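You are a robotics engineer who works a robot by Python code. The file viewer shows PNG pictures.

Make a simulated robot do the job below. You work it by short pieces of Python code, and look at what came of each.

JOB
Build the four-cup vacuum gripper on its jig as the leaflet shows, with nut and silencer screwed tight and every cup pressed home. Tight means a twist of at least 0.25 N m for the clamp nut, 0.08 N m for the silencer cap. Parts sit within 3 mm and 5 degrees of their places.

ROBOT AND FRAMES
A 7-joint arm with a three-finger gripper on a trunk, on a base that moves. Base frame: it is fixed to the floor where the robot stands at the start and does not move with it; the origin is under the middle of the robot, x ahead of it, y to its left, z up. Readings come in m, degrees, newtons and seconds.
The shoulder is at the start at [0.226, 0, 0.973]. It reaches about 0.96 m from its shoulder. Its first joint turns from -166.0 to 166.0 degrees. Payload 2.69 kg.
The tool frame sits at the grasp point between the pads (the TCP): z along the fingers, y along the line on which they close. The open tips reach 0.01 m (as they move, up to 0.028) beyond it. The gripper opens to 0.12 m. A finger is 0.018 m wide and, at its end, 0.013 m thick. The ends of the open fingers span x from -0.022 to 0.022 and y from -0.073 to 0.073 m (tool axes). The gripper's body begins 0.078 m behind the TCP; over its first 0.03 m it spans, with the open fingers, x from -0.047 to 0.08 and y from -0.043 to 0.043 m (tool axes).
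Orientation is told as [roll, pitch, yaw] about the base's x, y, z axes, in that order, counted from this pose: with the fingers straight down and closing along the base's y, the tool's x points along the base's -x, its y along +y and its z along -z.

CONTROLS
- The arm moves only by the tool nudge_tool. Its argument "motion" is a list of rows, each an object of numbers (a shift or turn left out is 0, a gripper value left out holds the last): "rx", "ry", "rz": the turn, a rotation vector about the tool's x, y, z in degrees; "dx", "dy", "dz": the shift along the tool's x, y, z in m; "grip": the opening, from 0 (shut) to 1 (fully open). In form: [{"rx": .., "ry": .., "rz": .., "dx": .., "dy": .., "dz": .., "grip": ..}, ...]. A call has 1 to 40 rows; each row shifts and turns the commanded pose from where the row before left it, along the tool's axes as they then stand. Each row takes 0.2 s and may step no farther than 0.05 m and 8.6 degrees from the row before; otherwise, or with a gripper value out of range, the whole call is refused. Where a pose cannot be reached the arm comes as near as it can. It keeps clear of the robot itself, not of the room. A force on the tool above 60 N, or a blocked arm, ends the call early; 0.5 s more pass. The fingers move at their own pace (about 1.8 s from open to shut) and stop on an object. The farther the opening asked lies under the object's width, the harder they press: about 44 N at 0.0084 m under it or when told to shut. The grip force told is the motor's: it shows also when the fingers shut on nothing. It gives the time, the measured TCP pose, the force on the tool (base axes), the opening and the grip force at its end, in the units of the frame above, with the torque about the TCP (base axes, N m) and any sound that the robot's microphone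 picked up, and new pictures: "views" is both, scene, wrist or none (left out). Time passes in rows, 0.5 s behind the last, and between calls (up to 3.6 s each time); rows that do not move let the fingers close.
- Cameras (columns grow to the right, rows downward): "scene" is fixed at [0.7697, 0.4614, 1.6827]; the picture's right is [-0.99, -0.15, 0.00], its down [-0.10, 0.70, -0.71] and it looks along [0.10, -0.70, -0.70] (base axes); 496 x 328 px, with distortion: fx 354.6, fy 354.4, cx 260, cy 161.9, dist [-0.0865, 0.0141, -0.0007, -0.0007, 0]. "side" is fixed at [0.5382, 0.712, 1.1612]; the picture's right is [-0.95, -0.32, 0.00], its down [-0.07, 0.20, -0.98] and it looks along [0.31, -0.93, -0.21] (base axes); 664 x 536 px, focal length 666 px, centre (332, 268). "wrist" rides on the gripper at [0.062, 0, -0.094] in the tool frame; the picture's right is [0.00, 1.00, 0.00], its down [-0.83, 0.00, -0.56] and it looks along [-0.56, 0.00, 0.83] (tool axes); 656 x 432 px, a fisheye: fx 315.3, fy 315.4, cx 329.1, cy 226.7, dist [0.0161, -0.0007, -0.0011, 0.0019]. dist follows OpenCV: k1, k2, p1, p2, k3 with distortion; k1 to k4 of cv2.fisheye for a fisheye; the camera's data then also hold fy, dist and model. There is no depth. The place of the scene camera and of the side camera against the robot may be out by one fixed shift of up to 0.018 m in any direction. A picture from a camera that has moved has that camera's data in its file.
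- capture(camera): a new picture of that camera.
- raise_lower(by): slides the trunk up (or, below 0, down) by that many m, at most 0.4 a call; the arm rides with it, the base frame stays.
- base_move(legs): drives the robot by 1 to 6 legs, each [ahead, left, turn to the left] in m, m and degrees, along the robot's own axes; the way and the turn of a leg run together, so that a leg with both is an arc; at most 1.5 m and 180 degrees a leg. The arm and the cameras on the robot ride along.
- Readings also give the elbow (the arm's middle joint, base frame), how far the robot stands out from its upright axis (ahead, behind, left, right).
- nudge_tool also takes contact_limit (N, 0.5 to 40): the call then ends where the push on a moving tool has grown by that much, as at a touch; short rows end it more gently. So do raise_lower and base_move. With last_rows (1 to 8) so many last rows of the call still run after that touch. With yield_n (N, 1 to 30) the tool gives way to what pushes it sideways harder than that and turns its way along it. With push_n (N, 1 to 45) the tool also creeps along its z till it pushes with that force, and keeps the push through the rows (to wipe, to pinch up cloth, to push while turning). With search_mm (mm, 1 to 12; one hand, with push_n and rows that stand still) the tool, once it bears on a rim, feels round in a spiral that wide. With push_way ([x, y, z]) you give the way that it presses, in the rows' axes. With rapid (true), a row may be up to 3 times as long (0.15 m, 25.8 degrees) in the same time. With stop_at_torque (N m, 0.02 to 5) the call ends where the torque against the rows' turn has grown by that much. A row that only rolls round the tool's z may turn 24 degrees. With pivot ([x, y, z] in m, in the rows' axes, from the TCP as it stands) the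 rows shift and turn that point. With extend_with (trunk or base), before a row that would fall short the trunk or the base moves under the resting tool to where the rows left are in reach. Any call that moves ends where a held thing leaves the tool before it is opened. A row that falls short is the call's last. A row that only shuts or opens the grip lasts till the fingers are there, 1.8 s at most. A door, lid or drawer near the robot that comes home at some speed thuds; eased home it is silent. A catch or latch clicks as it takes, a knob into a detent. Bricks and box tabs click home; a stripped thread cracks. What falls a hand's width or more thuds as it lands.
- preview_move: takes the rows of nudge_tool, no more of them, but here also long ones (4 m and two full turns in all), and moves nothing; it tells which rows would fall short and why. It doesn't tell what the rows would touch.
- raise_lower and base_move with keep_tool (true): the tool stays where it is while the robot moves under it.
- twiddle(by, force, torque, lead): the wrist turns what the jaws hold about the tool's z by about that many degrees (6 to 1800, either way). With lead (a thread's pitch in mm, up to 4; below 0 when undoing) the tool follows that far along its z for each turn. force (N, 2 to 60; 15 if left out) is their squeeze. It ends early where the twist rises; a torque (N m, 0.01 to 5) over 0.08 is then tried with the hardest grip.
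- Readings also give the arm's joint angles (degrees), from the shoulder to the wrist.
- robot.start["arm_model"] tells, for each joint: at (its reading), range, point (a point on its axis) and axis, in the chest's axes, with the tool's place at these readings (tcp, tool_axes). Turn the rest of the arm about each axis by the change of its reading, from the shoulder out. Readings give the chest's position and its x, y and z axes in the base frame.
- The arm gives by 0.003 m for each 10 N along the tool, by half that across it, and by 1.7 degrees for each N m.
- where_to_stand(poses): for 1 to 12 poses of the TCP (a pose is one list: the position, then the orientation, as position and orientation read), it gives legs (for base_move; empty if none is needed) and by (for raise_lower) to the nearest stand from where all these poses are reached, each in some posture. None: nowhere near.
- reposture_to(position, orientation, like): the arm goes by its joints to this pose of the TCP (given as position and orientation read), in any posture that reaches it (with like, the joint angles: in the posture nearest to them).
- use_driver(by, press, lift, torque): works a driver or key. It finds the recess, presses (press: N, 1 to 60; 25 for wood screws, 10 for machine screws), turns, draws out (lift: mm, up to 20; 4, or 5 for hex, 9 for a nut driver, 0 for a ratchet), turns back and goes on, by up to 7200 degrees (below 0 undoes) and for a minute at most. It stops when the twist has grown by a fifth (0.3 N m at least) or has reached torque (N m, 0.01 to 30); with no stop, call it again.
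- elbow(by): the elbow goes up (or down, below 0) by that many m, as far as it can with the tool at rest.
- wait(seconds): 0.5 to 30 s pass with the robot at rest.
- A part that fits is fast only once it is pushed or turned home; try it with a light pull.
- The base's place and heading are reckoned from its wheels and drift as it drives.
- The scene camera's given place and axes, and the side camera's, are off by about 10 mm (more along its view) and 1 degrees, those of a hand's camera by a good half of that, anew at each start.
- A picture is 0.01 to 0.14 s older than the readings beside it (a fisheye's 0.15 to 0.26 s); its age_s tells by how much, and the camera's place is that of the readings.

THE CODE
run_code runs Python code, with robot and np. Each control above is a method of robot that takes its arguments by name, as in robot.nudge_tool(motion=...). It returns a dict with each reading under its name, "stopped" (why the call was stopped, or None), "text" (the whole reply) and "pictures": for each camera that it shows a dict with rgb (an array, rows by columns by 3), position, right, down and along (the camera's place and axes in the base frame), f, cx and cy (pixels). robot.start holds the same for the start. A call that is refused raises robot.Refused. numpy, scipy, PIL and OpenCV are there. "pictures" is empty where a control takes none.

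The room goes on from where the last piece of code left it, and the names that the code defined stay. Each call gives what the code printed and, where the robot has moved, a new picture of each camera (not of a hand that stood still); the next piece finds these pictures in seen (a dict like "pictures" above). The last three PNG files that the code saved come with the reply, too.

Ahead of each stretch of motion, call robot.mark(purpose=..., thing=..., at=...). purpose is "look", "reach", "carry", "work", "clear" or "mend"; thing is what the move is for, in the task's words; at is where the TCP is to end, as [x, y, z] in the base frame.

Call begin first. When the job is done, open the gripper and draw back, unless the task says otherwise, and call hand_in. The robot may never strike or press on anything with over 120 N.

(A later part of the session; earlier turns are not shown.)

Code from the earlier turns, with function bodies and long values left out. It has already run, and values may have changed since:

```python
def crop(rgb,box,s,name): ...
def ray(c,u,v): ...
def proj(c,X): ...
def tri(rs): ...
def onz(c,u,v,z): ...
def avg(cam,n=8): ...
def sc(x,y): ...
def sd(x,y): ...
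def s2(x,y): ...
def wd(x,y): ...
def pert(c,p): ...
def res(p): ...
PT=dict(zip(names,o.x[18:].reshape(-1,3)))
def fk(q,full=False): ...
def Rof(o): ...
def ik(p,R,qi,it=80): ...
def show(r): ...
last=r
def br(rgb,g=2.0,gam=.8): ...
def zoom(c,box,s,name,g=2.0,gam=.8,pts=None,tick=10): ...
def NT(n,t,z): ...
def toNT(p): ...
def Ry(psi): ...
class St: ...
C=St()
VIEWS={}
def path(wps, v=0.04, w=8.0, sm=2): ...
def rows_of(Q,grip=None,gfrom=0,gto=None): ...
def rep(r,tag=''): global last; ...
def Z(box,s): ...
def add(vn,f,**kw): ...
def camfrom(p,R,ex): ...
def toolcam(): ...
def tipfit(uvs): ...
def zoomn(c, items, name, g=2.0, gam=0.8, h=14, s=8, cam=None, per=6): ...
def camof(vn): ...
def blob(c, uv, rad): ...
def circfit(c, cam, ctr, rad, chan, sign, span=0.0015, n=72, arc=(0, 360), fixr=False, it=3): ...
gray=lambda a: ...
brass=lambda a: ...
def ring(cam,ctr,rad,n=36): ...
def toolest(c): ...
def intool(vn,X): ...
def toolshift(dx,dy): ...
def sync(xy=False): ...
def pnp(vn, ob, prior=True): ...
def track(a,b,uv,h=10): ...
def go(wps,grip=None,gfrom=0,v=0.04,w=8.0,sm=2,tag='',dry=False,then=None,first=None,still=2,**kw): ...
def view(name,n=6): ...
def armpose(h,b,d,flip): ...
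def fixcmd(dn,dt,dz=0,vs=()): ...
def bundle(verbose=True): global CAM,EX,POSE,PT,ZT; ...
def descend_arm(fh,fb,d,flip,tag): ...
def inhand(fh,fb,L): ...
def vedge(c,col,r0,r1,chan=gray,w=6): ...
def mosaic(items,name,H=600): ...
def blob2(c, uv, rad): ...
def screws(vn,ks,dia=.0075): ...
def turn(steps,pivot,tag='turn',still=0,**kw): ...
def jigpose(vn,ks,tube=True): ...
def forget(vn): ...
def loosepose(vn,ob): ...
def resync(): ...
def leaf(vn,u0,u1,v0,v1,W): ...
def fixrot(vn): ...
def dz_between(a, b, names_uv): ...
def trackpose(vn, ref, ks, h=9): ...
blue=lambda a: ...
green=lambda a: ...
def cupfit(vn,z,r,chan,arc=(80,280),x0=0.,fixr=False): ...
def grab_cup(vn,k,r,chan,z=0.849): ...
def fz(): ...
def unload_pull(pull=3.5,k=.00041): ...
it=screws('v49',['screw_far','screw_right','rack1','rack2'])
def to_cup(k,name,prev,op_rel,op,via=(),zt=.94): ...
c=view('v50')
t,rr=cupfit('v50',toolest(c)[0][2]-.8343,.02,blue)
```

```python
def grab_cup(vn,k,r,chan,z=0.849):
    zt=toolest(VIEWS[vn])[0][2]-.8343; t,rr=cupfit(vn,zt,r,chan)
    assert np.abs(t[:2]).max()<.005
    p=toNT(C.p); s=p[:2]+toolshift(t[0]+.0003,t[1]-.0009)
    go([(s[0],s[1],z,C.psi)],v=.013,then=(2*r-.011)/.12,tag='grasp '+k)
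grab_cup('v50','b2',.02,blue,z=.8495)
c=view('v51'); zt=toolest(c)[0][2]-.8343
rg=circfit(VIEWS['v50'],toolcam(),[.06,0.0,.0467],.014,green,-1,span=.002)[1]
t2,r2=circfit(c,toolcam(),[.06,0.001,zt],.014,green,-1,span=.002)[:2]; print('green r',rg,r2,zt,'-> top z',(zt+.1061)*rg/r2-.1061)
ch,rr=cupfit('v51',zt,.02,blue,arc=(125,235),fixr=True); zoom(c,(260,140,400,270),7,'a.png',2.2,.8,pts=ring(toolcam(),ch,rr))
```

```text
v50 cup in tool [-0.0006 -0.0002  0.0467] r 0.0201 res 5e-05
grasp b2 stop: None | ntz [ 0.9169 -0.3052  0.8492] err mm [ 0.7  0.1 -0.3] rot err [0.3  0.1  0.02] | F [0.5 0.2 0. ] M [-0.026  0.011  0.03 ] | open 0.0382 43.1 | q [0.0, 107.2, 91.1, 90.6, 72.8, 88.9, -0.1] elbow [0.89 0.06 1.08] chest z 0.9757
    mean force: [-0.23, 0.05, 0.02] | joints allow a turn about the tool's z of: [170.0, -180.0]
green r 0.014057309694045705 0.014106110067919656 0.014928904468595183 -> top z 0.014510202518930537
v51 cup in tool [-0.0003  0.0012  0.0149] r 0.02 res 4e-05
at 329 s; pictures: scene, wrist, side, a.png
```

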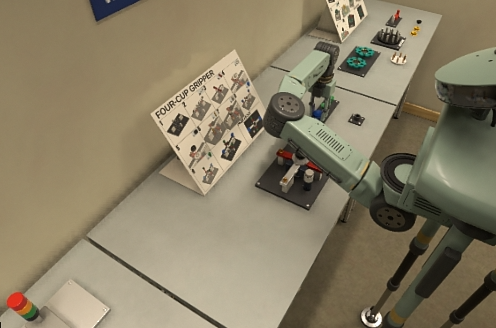

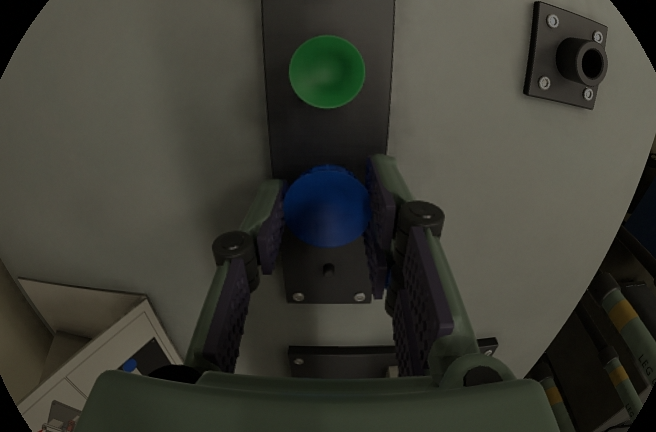

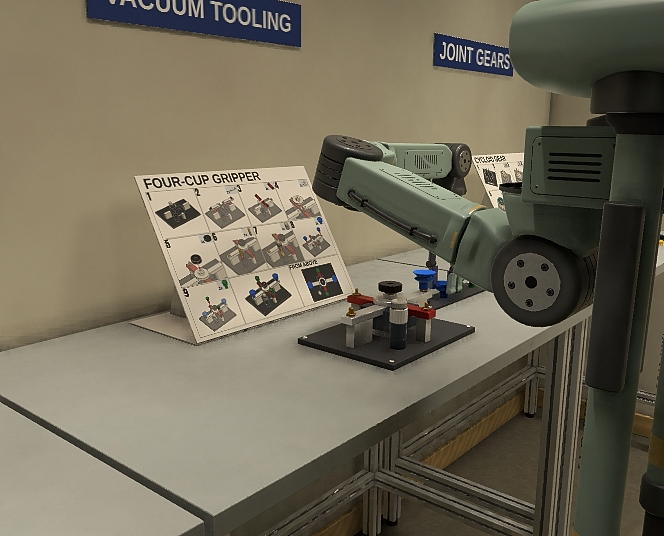

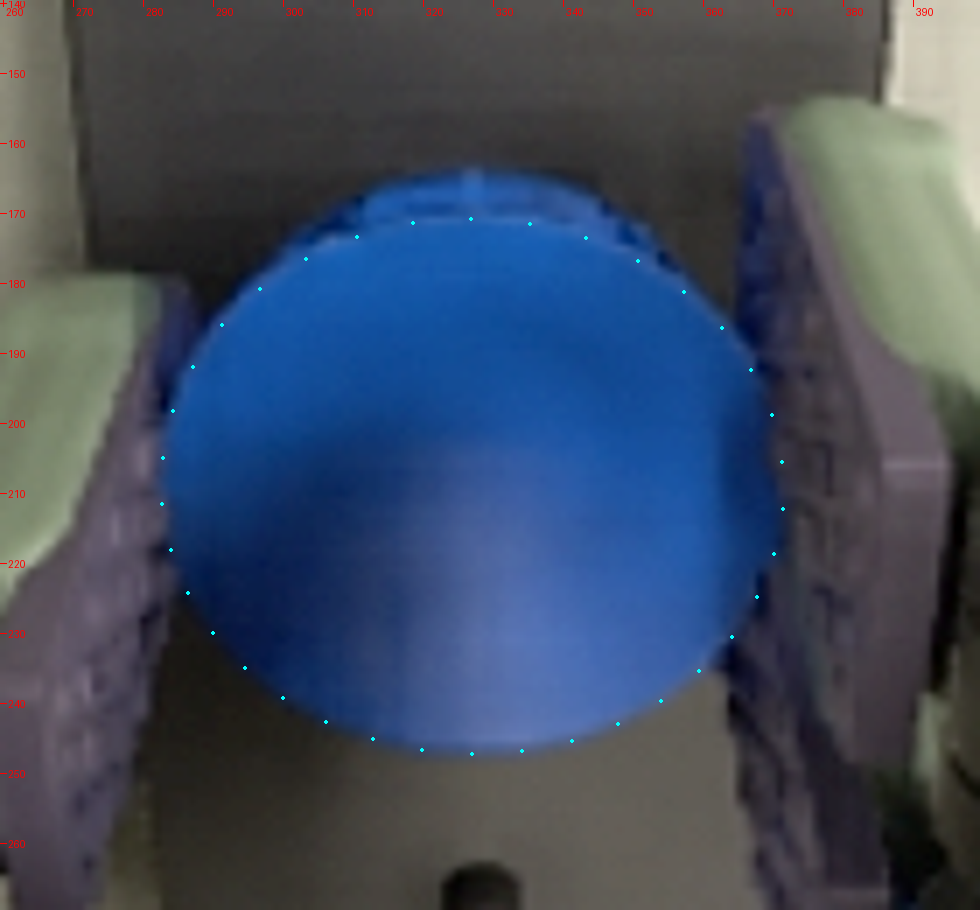

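```python
ax=ch[:2]+np.array([.0009,.0001]); bb=toNT(PT['barbL']); p=toNT(C.p); s=bb[:2]-toolshift(*ax)
robot.mark(purpose='carry',thing='second blue cup',at=NT(s[0],s[1],0.909).tolist())
wps=[(p[0],p[1],0.92,90),(0.90,-0.22,0.958,90),(s[0],s[1],0.958,90),(s[0],s[1],0.9235,90)]
go(wps,v=.032,tag='cup over barbL')
c=view('v52'); t,rr=cupfit('v52',ch[2],.02,blue,arc=(125,235),fixr=True); zoom(c,(260,120,400,270),7,'a.png',2.2,.8,pts=ring(toolcam(),ch,.02)); zoom(avg('side'),(315,255,395,335),11,'c.png',1.3,.8)
it=screws('v52',['screw_left','screw_near']); zoomn(c,it,'b.png',h=10,s=10); pnp('v52',it); bt=intool('v52',PT['barbL']); print('barb',bt,'cup',ax)
```

```text
cup over barbL stop: None | ntz [0.8551 0.0806 0.9246] err mm [-0.9  0.9  1.1] rot err [0.2  0.2  0.02] | F [ 0.1  0.1 -0.1] M [ 0.037 -0.039  0.02 ] | open 0.0382 42.7 | q [-67.9, 105.3, 63.6, 130.4, 61.0, 99.1, 21.7] elbow [0.7  0.4  1.09] chest z 0.9752
    mean force: [0.28, -0.19, -0.7] | joints allow a turn about the tool's z of: [150.0, -60.0]
v52 cup in tool [-0.0001  0.0011  0.0149] r 0.02 res 5e-05
screw_left [218.3 155.8] [0.8 1.3]; screw_near [442.2 156.7] [1.2 0.6]; 
v52 pose-est mm [ 0.8 -0.5 -0.7] deg [-0.    0.01 -0.17] pose-cmd [ 1.3  0.6 -0.4] res px [-0.  -0.1 -0.   0.1]
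barb [0.00135214 0.00251402 0.04985829] cup [0.00064928 0.00129172]
at 333 s; pictures: scene, wrist, side, a.png, c.png, b.png
```

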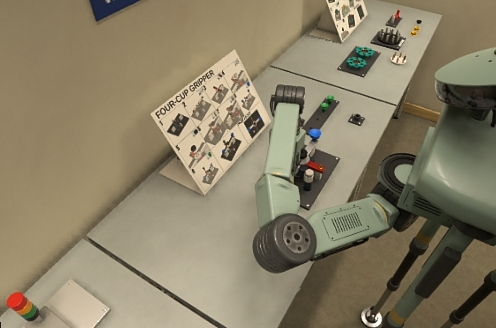

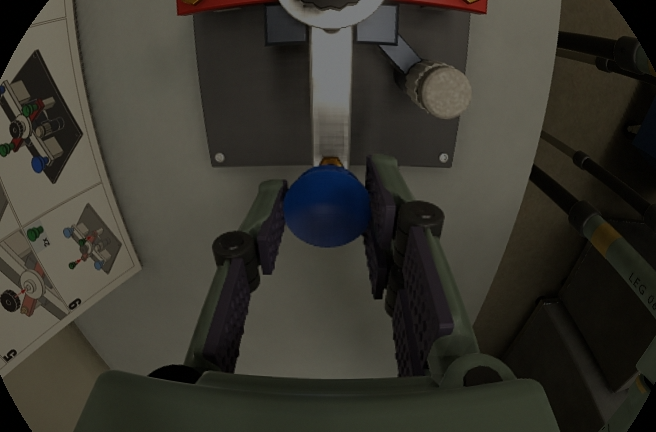

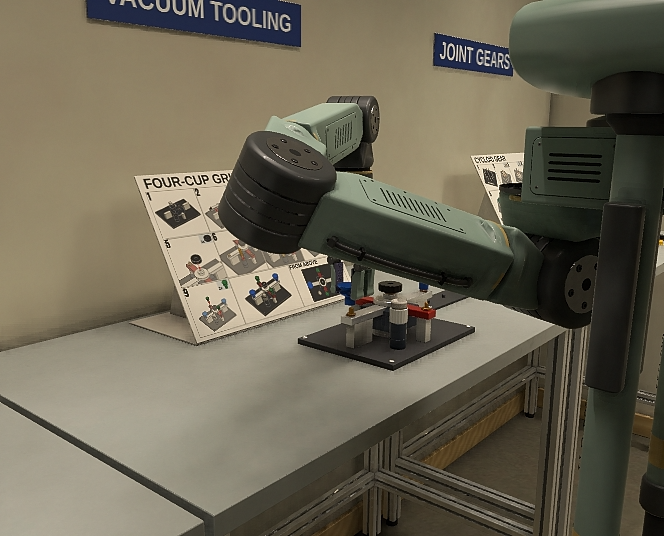

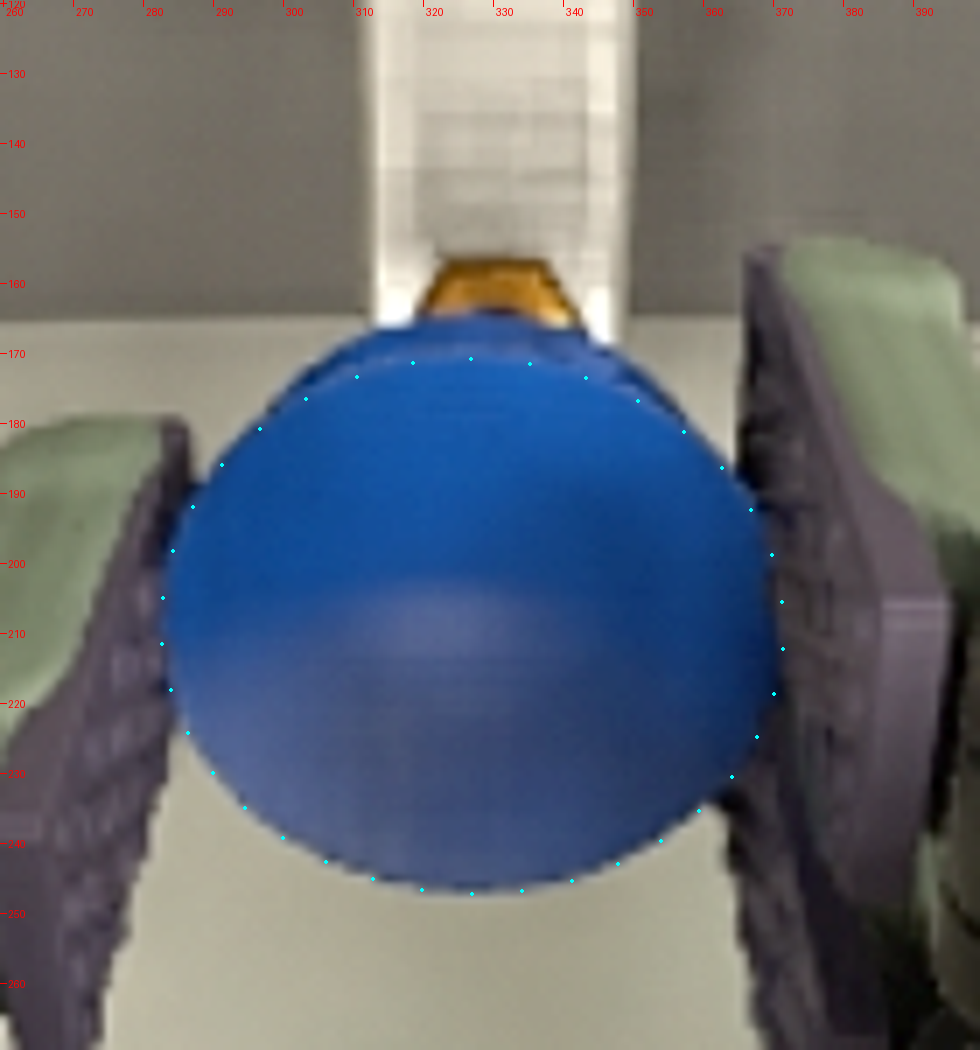

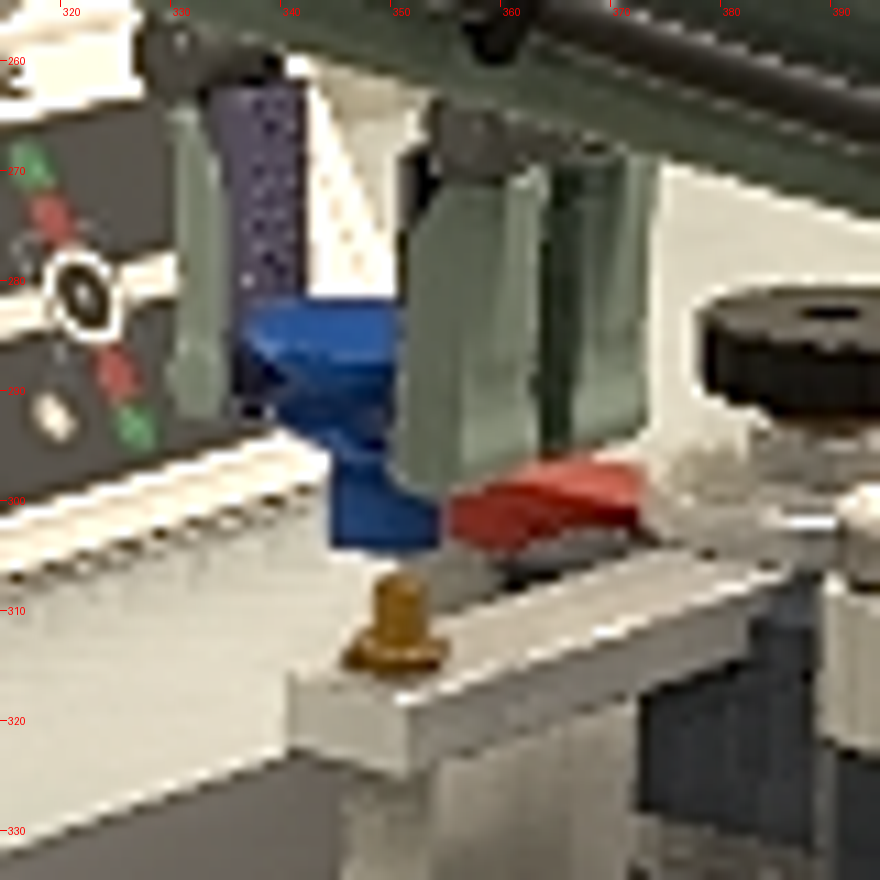

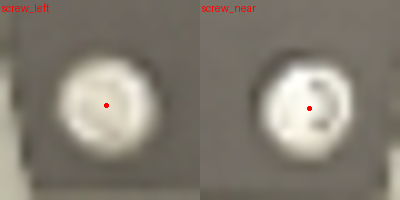

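```python
def push_cup(d,zseat,name,tag):
    p=toNT(C.p); s=p[:2]+toolshift(*d)
    robot.mark(purpose='work',thing=name,at=NT(s[0],s[1],zseat).tolist())
    r=go([(s[0],s[1],p[2]-.0012,90),(s[0],s[1],zseat-.0075,90)],v=.002,sm=1,contact_limit=24,tag=tag)
    if r['stopped']: sync()
    return r
r=push_cup((.0008,.0014),.9096,'second blue cup','push b2')
c=view('v53'); zoom(avg('side'),(315,255,395,335),11,'c.png',1.3,.8)
it=screws('v53',['screw_left','screw_near']); pnp('v53',it); print('barb',intool('v53',PT['barbL']))
```

```text
push b2 stop: None | ntz [0.8555 0.0795 0.9087] err mm [0.9 0.6 6.6] rot err [0.2  0.   0.12] | F [-0.7  0.2 21. ] M [-0.052  0.076  0.08 ] | open 0.0377 42.8 | q [-68.0, 104.3, 65.3, 131.9, 62.8, 97.9, 21.1] elbow [0.7  0.39 1.08] chest z 0.9756
    mean force: [0.27, 0.34, 20.94] | joints allow a turn about the tool's z of: [150.0, -70.0] | heard: snap
screw_left [210.9 165.9] [ 1.4 -1.2]; screw_near [448.5 167.1] [-0.6 -1.3]; 
v53 pose-est mm [0.3 0.  2.3] deg [ 0.    0.   -0.03] pose-cmd [1.5 0.7 6.9] res px [-0. -0.  0.  0.]
barb [0.00060857 0.00144741 0.03579917]
at 336 s; pictures: scene, wrist, side, c.png
```

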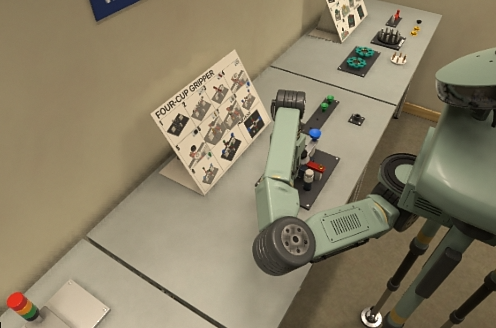

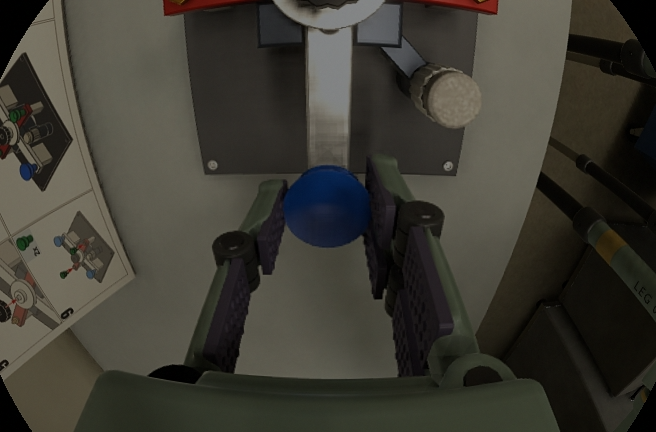

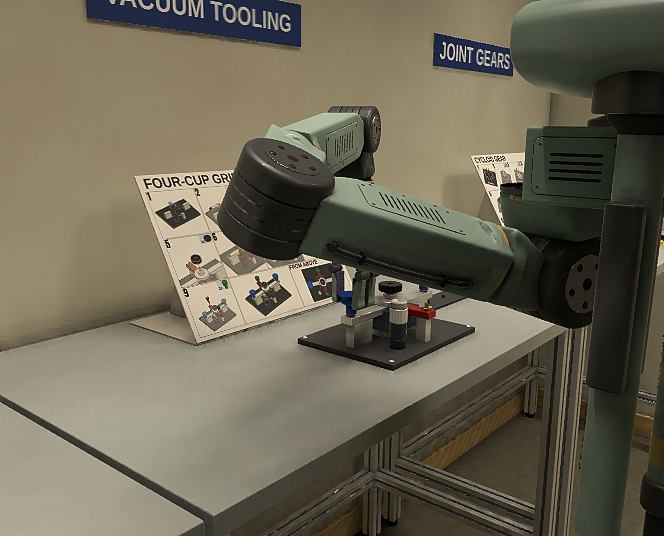

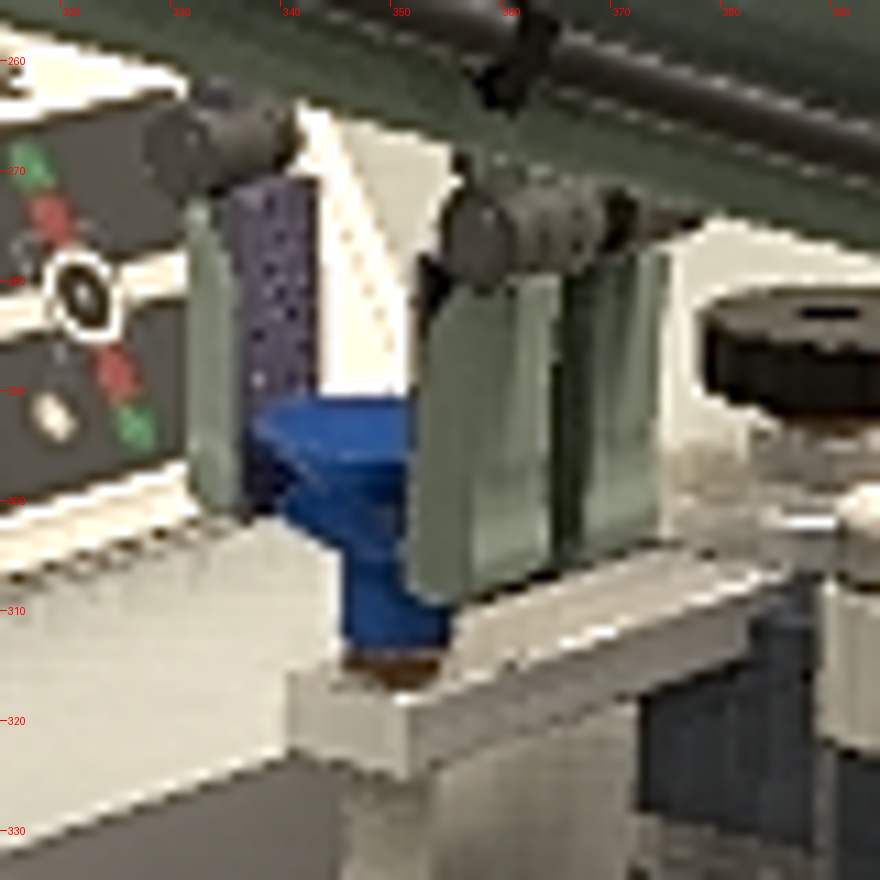

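```python
unload_pull(3.5,.00034); F=last['mean force'][2]
assert -9<F<-1.2 and last['position'][2]<.9115, F
to_cup('g1','green cup','second blue cup',.051,.042,via=[(0.895,-0.2,0.945,90)])
c=view('v54'); t,rr=cupfit('v54',toolest(c)[0][2]-.8343,.014,green); zoom(c,(250,0,410,240),4,'a.png',2.2,.8,pts=ring(toolcam(),t,rr)); zoom(avg('side'),(325,255,455,345),9,'c.png',1.3,.8)
```

```text
pull stop: None | ntz [0.8556 0.0794 0.9087] err mm [ 0.9  0.4 -1.7] rot err [0.2  0.1  0.12] | F [ 0.   0.4 -0.6] M [ 0.002 -0.032  0.1  ] | open 0.0377 43.0 | q [-68.1, 104.4, 65.2, 132.0, 62.6, 97.9, 21.1] elbow [0.7  0.39 1.08] chest z 0.9762
    mean force: [-0.16, -0.25, -0.45] | joints allow a turn about the tool's z of: [150.0, -60.0]
Traceback (most recent call last):
  File "code86", line 3, in <module>
    assert -9<F<-1.2 and last['position'][2]<.9115, F
           ^^^^^^^^^^^^^^^^^^^^^^^^^^^^^^^^^^^^^^^
AssertionError: -0.45
at 337 s; pictures: scene, wrist, side
```

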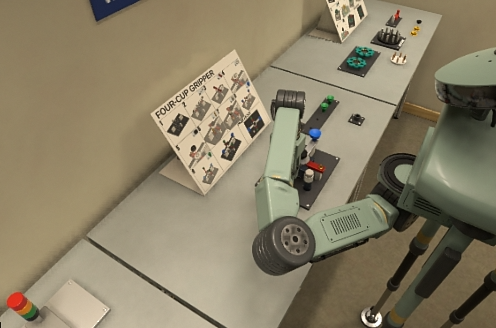

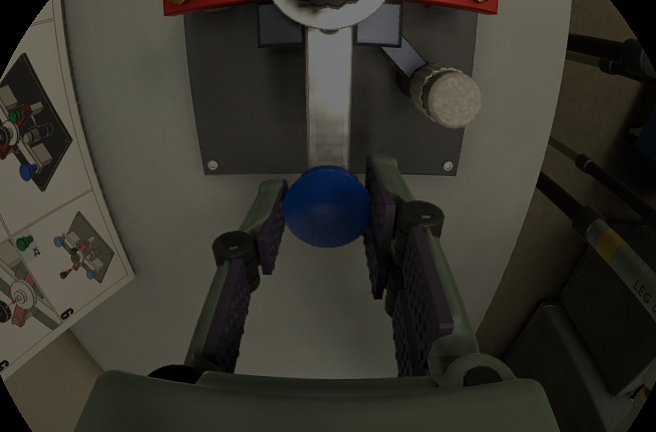

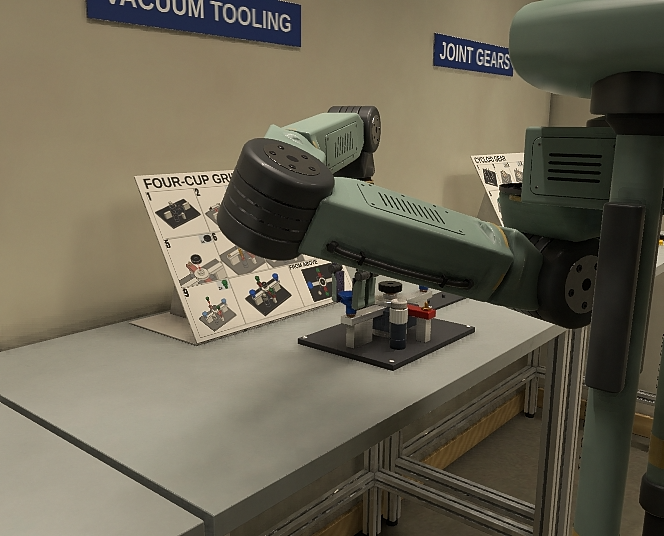

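```python
unload_pull(3.6,.00041); F=last['mean force'][2]
assert -9<F<-1.5 and last['position'][2]<.9112, F
to_cup('g1','green cup','second blue cup',.051,.042,via=[(0.895,-0.2,0.945,90)])
c=view('v54'); t,rr=cupfit('v54',toolest(c)[0][2]-.8343,.014,green); zoom(c,(250,0,410,240),4,'a.png',2.2,.8,pts=ring(toolcam(),t,rr)); zoom(avg('side'),(325,255,455,345),9,'c.png',1.3,.8)
```

```text
pull stop: None | ntz [0.8556 0.0793 0.9089] err mm [ 1.   0.3 -2.8] rot err [0.3  0.1  0.02] | F [-0.2  0.5 -2.6] M [ 0.004 -0.063  0.07 ] | open 0.0377 42.6 | q [-68.0, 104.4, 65.1, 131.9, 62.6, 98.0, 21.1] elbow [0.7  0.4  1.08] chest z 0.9762
    mean force: [-0.88, -0.19, -2.76] | joints allow a turn about the tool's z of: [150.0, -60.0]
release stop: None | ntz [0.8551 0.0795 0.9108] err mm [ 0.5  0.5 -0.9] rot err [0.3  0.1  0.02] | F [0.6 0.1 0.5] M [ 0.009  0.004 -0.02 ] | open 0.0513 0.0 | q [-68.0, 104.5, 65.0, 131.8, 62.4, 98.1, 21.1] elbow [0.7  0.4  1.08] chest z 0.9763
    mean force: [0.08, -0.05, -0.74] | joints allow a turn about the tool's z of: [150.0, -60.0]
over g1 stop: None | ntz [ 0.9162 -0.3662  0.8821] err mm [ 0.8 -0.8  0.1] rot err [0.3  0.1  0.12] | F [ 0.6  1.  -0.2] M [ 0.011 -0.028  0.01 ] | open 0.0426 0.0 | q [10.8, 108.4, 91.4, 76.9, 71.8, 93.0, 2.1] elbow [ 0.87 -0.01  1.09] chest z 0.9759
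    mean force: [-0.05, 0.22, 0.02] | joints allow a turn about the tool's z of: [170.0, -180.0]
v54 cup in tool [-0.0001 -0.0002  0.0473] r 0.014 res 6e-05
at 343 s; pictures: scene, wrist, side, a.png, c.png
```

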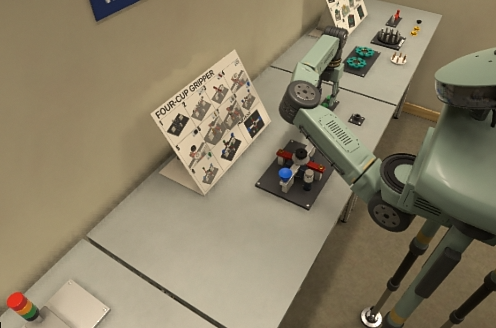

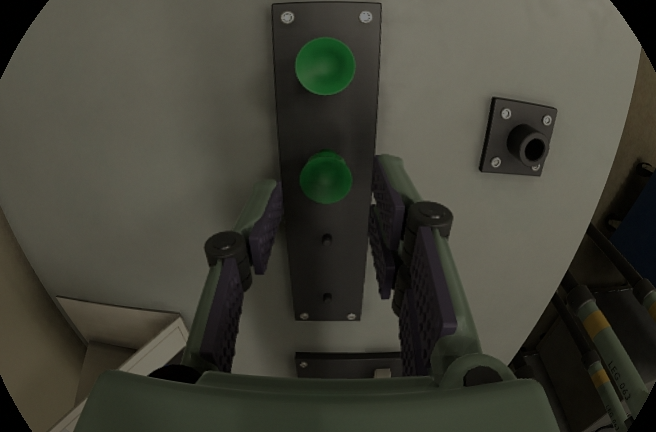

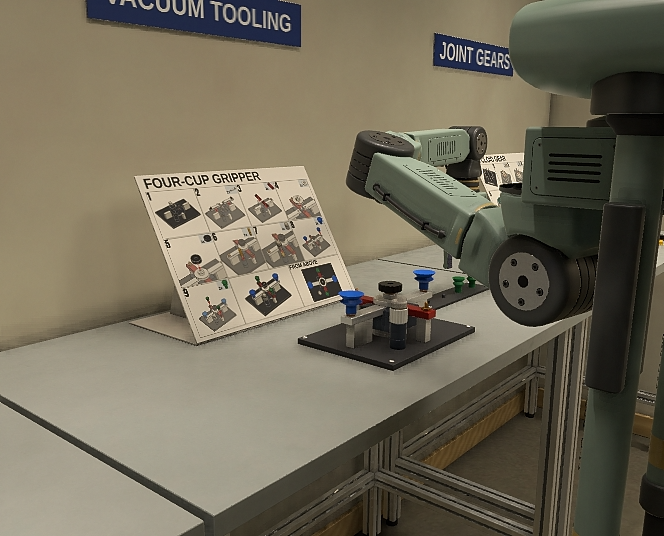

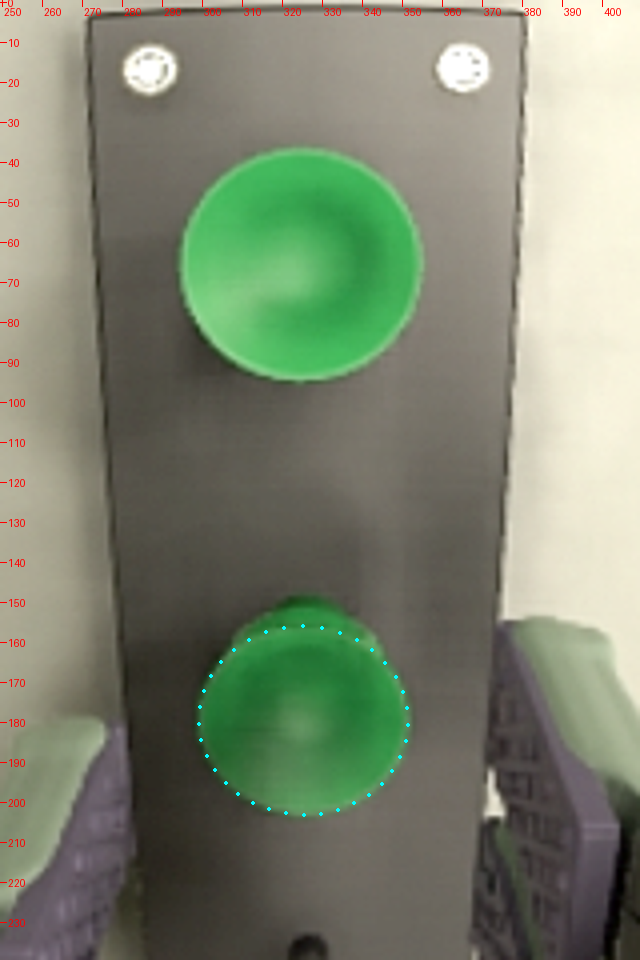

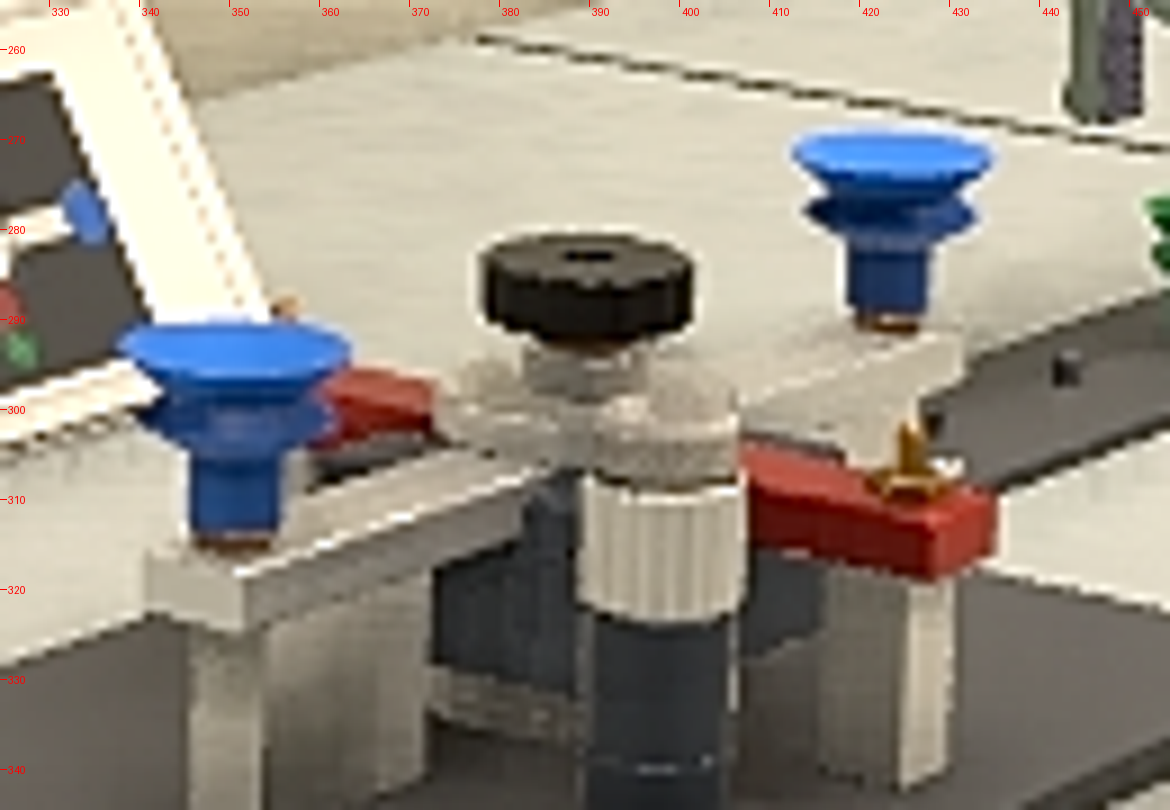

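```python
fixrot('v54')
grab_cup('v54','g1',.014,green,z=.849)
c=view('v55'); zt=toolest(c)[0][2]-.8343
rg=circfit(VIEWS['v54'],toolcam(),[.06,0.0,.0473],.014,green,-1,span=.002)[1]
t2,r2=circfit(c,toolcam(),[.06,0.001,zt],.014,green,-1,span=.002)[:2]; print('green r',rg,r2,zt,'-> top z',(zt+.1061)*rg/r2-.1061,t2)
ch,rr=cupfit('v55',zt,.014,green,arc=(125,235),fixr=True); zoom(c,(270,150,390,260),8,'a.png',2.2,.8,pts=ring(toolcam(),ch,rr))
```

```text
tilt by camera [ 0.37 -0.01 -0.12] by reading [0.3  0.1  0.12]
v54 cup in tool [-0.0002 -0.0002  0.0474] r 0.014 res 5e-05
grasp g1 stop: None | ntz [ 0.9162 -0.3649  0.8475] err mm [-0.3  0.7 -1.5] rot err [-0.5   0.2  -0.08] | F [0.2 0.6 0.8] M [ 0.013 -0.006 -0.02 ] | open 0.0256 42.8 | q [9.9, 105.9, 92.8, 79.4, 73.6, 89.7, 1.2] elbow [ 0.88 -0.    1.07] chest z 0.9759
    mean force: [0.26, 0.17, 0.09] | joints allow a turn about the tool's z of: [170.0, -180.0]
green r 0.014006566112581222 0.01399056256646473 0.013878256709381698 -> top z 0.014015497621253772 [0.06016547 0.00086488 0.01387826]
v55 cup in tool [-0.0005  0.0012  0.0139] r 0.014 res 6e-05
at 346 s; pictures: scene, wrist, side, a.png
```

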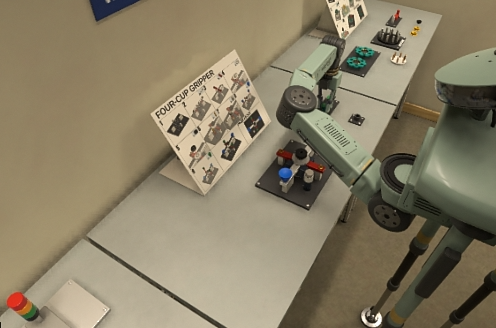

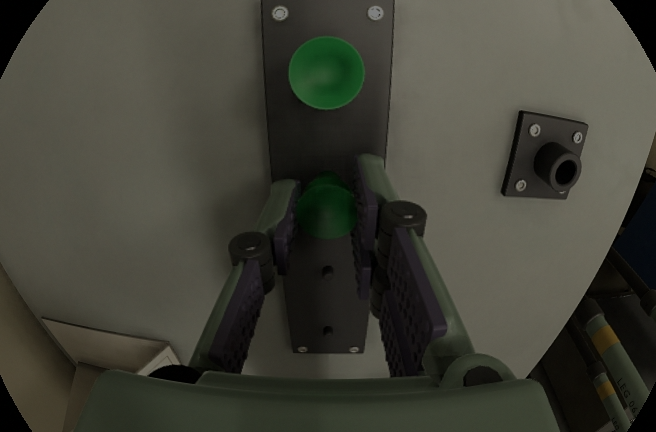

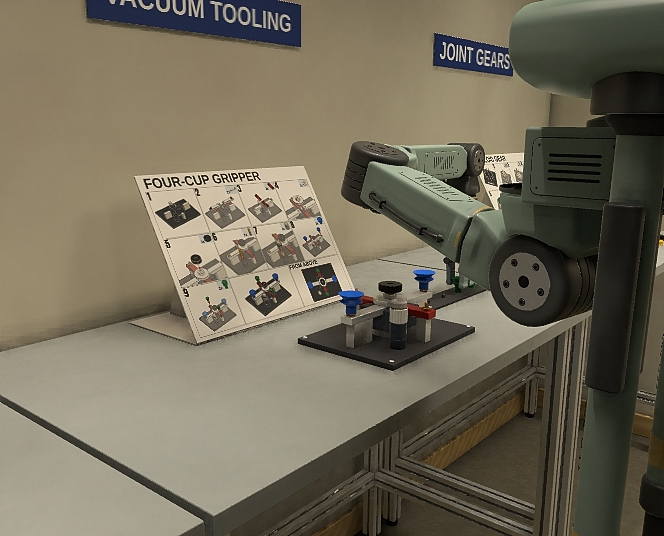

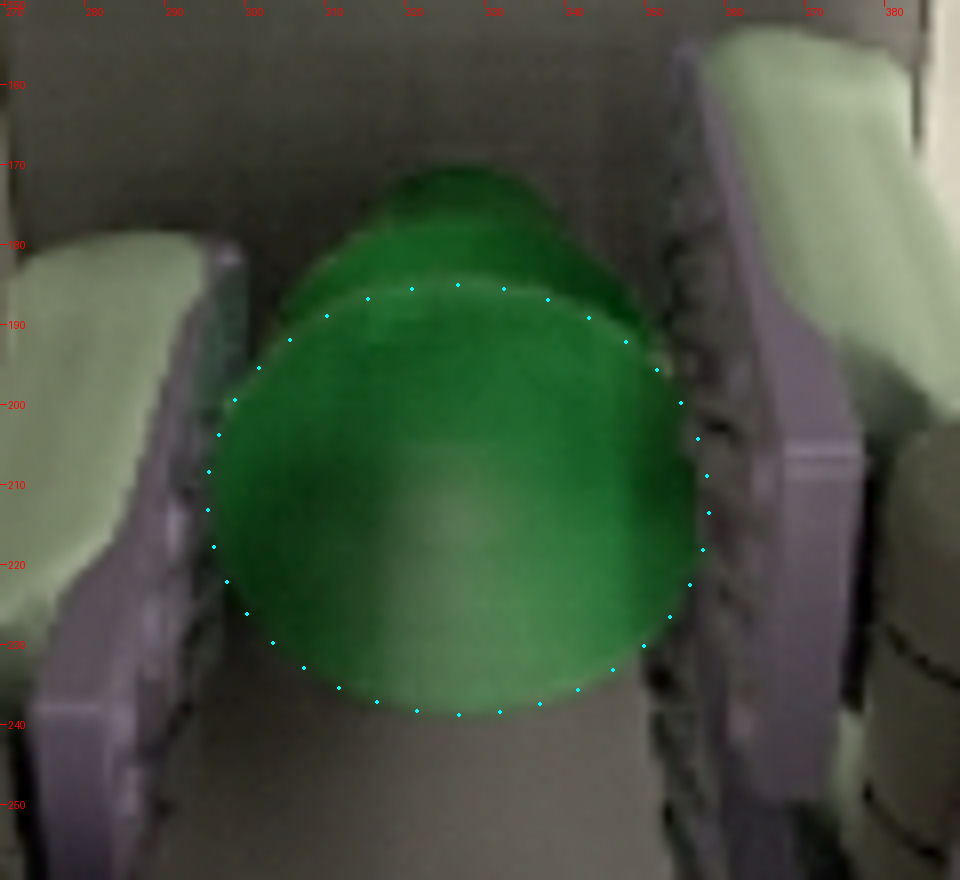

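```python
ax=ch[:2]+np.array([.0007,.0001]); bb=toNT(PT['barbB']); p=toNT(C.p); s=bb[:2]-toolshift(*ax)
robot.mark(purpose='carry',thing='green cup',at=NT(s[0],s[1],0.908).tolist())
wps=[(p[0],p[1],0.915,90),(0.925,-0.25,0.945,90),(s[0],s[1],0.945,90),(s[0],s[1],0.9228,90)]
go(wps,v=.032,tag='cup over barbB')
c=view('v56'); t,rr=cupfit('v56',ch[2],.014,green,arc=(125,235),fixr=True); zoom(c,(270,120,390,260),7,'a.png',2.2,.8,pts=ring(toolcam(),ch,.014)); zoom(avg('side'),(325,245,395,315),12,'c.png',1.3,.8)
it=screws('v56',['screw_far','screw_right']); zoomn(c,it,'b.png',h=10,s=10); print(proj(camof('v56'),np.array([PT[k] for k in('screw_left','screw_near','barbF','screw_right')])))
```

```text
cup over barbB stop: None | ntz [ 0.9262 -0.0236  0.9212] err mm [ 0.4  0.9 -1.6] rot err [-0.3   0.2   0.02] | F [-0.4 -0.4 -1.2] M [-0.024 -0.02  -0.02 ] | open 0.0256 42.7 | q [-45.8, 107.1, 71.8, 116.0, 66.3, 97.7, 15.3] elbow [0.8  0.31 1.09] chest z 0.9759
    mean force: [-0.32, -0.14, 0.02] | joints allow a turn about the tool's z of: [160.0, -190.0]
v56 cup in tool [-0.0004  0.0012  0.0139] r 0.014 res 6e-05
screw_far [305.5 -25.3] [1.3 3.6]; screw_right [546.3   8.3] [ 0.7 -0. ]; 
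[[312.69845162 264.6133266 ]
 [488.59017974 262.50203106]
 [550.39857934 185.07148327]
 [546.33671178   8.32286236]]
at 350 s; pictures: scene, wrist, side, a.png, c.png, b.png
```

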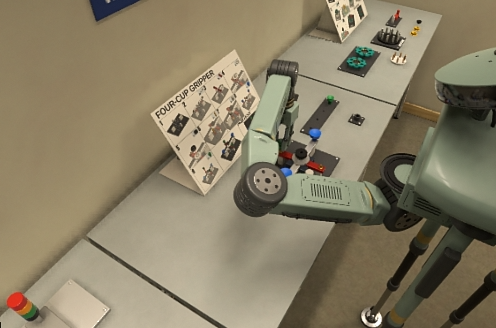

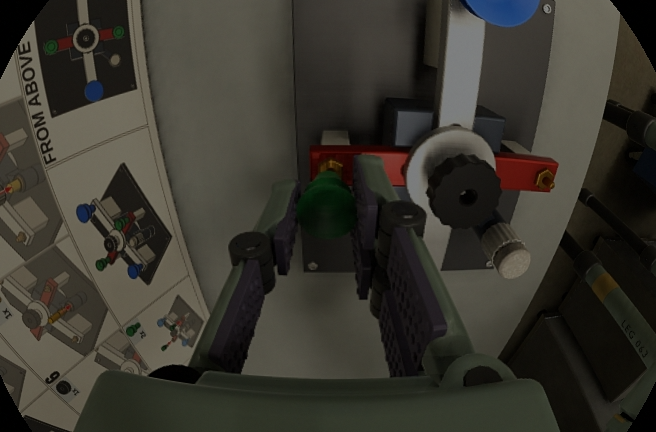

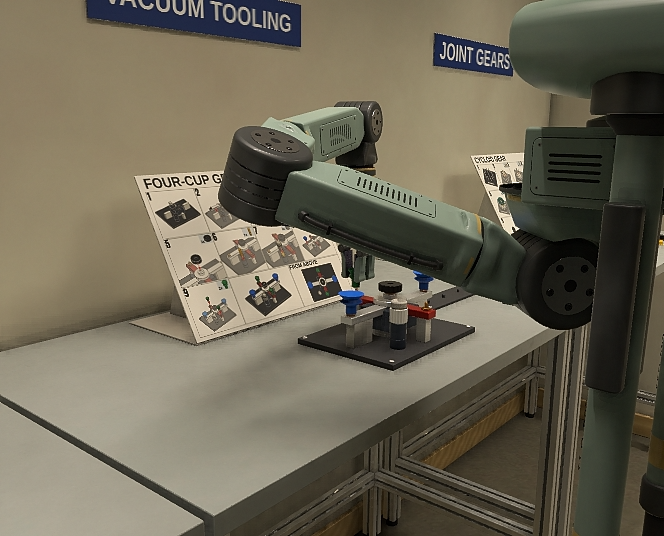

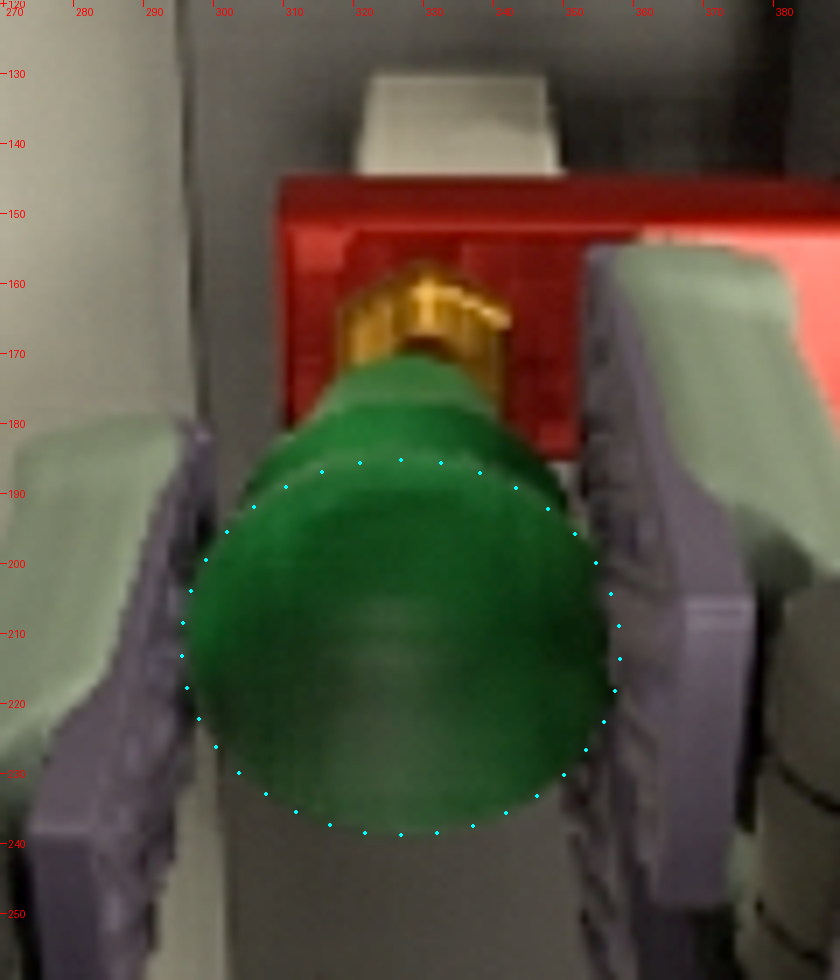

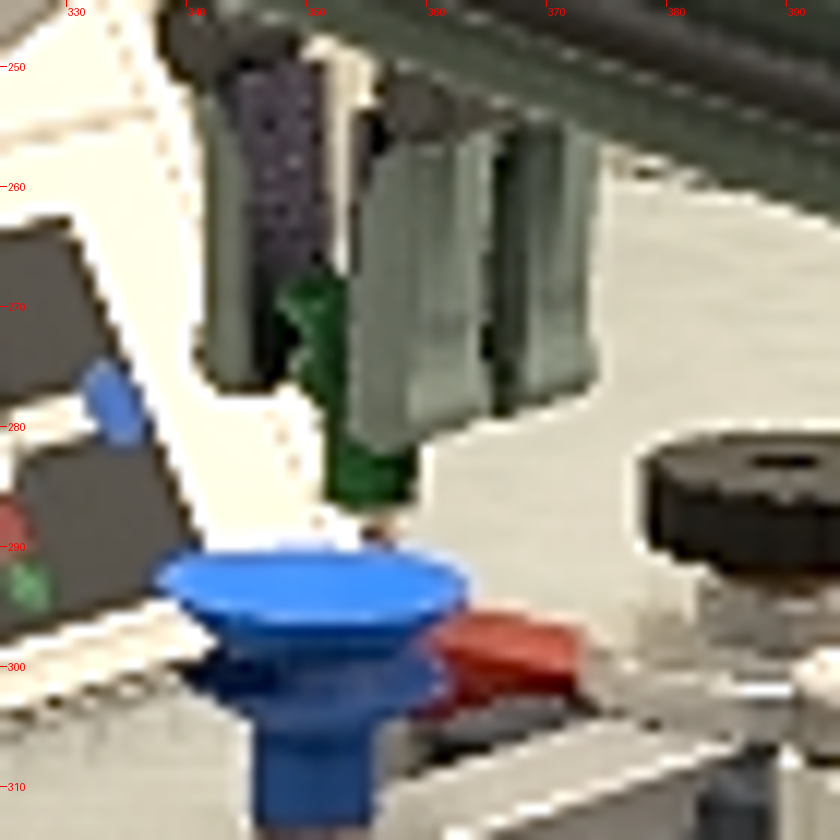

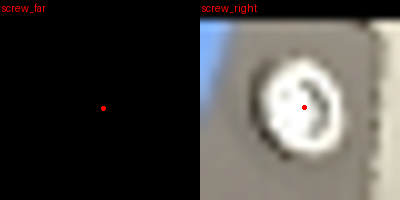

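```python
it=screws('v56',['screw_left','screw_right']); zoomn(c,it,'b.png',h=10,s=10); pnp('v56',it); bt=intool('v56',PT['barbB']); print('barb',bt,'cup',ax)
cam=CAM['v56']; print(proj(cam,PT['barbF']))
ct=toolcam(); zoom(c,(300,150,360,195),16,'a.png',2.6,.8,pts=np.r_[ring(cam,np.r_[PT['barbB'][:2],.8635],.0026,16),ring(ct,[ax[0],ax[1],ch[2]+.030],.0068)]); zoom(c,(530,165,565,200),14,'c.png',2.6,.8,pts=proj(cam,PT['barbF']))
```

```text
screw_left [312.7 264.6] [-0.4  1. ]; screw_right [546.3   8.3] [ 0.7 -0. ]; 
v56 pose-est mm [-0.3 -0.1 -1.3] deg [-0.   -0.   -0.01] pose-cmd [ 0.9  1.3 -2.6] res px [ 0. -0. -0.  0.]
barb [0.00134374 0.00211448 0.04718925] cup [0.00023844 0.00125286]
[[551.0839401  186.09854157]]
at 350 s; pictures: b.png, a.png, c.png
```

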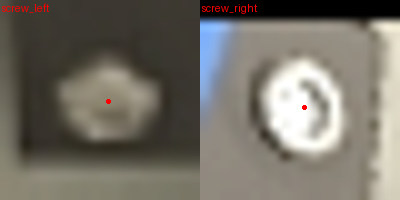

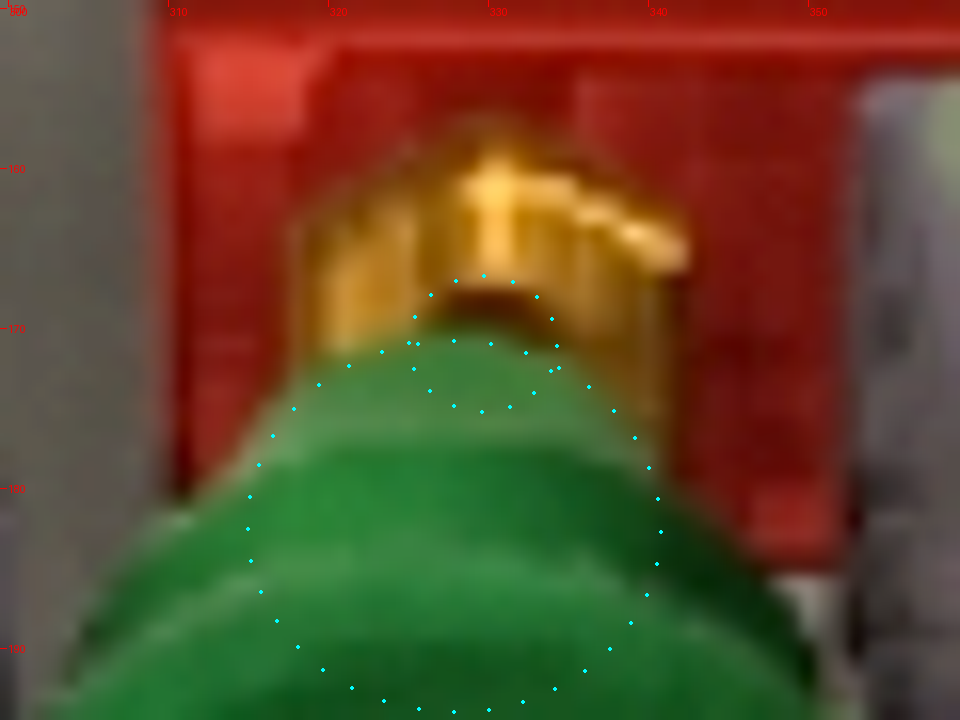

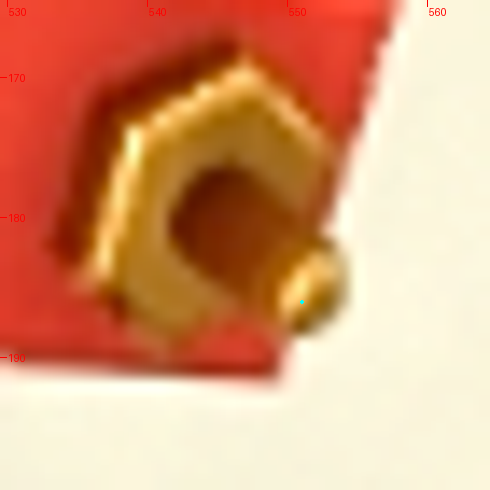

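```python
print(toNT(C.p),C.psi)
print({k:np.round(toNT(v),4) for k,v in PT.items()})
```

```text
[ 0.92585877 -0.02455031  0.9228    ] 89.99999999999994
{'screw_near': array([0.7685, 0.0904, 0.81  ]), 'screw_left': array([0.9404, 0.0906, 0.81  ]), 'screw_right': array([ 0.7688, -0.1415,  0.81  ]), 'stud': array([ 0.8548, -0.0251,  0.8833]), 'tube': array([0.7997, 0.0297, 0.8548]), 'nut': array([0.7347, 0.3222, 0.8149]), 'sil': array([0.824 , 0.229 , 0.8299]), 'yel': array([ 0.7855, -0.3855,  0.8498]), 'b1': array([ 0.9153, -0.2457,  0.8341]), 'b2': array([ 0.9151, -0.3056,  0.8342]), 'g1': array([ 0.9154, -0.3654,  0.8346]), 'g2': array([ 0.9155, -0.4253,  0.8345]), 'screw_far': array([ 0.9407, -0.1411,  0.8099]), 'disc': array([0.9461, 0.2101, 0.8141]), 'L1hole': array([0.8623, 0.3859, 0.8101]), 'L1barb': array([0.9321, 0.3475, 0.8217]), 'R1hole': array([1.0774, 0.4356, 0.8102]), 'R1barb': array([1.069 , 0.39  , 0.8223]), 'R2hole': array([1.1824, 0.3338, 0.8101]), 'R2barb': array([1.1389, 0.3498, 0.8223]), 'leafBR': array([ 1.0623, -0.2034,  0.8011]), 'leafBL': array([1.063 , 0.2141, 0.801 ]), 'leafTR': array([ 1.215 , -0.207 ,  1.0625]), 'leafTL': array([1.2126, 0.2142, 1.0634]), 'L2hole': array([ 0.7505, -0.2201,  0.8102]), 'L2barb': array([ 0.8132, -0.2705,  0.8223]), 'pinF': array([ 0.8307, -0.0253,  0.8569]), 'pinL': array([ 0.8546, -0.0012,  0.8569]), 'pinB': array([ 0.8786, -0.0251,  0.857 ]), 'pinR': array([ 0.8547, -0.0491,  0.8569]), 'supF1': array([ 0.7792, -0.0333,  0.8482]), 'supF2': array([ 0.779 , -0.0176,  0.8482]), 'supF3': array([ 0.7966, -0.0174,  0.8482]), 'supF4': array([ 0.7968, -0.0331,  0.8482]), 'supL1': array([0.8465, 0.0331, 0.8483]), 'supL2': array([0.8464, 0.0808, 0.8482]), 'supL3': array([0.8622, 0.0807, 0.8482]), 'supL4': array([0.8626,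 0.0326, 0.8482]), 'supB1': array([ 0.9125, -0.0328,  0.8482]), 'supB2': array([ 0.9125, -0.0172,  0.8482]), 'supB3': array([ 0.9303, -0.0171,  0.8483]), 'supB4': array([ 0.9303, -0.0329,  0.8483]), 'supR2': array([ 0.8469, -0.0838,  0.8483]), 'supR3': array([ 0.8626, -0.0837,  0.8482]), 'rack1': array([ 0.8937, -0.219 ,  0.806 ]), 'rack2': array([ 0.9361, -0.2189,  0.8061]), 'yp1': array([ 0.7683, -0.3686,  0.8059]), 'yp4': array([ 0.7685, -0.4027,  0.8061]), 'rack3': array([ 0.8944, -0.4515,  0.8064]), 'yp2': array([ 0.8023, -0.3685,  0.806 ]), 'yp3': array([ 0.8025, -0.4027,  0.8064]), 'barbL': array([0.8547, 0.0791, 0.8732]), 'barbR': array([ 0.8548, -0.1293,  0.8731]), 'barbB': array([ 0.9246, -0.0248,  0.873 ]), 'barbF': array([ 0.7846, -0.0255,  0.8731])}
at 350 s; pictures: none, as the robot has not moved
```

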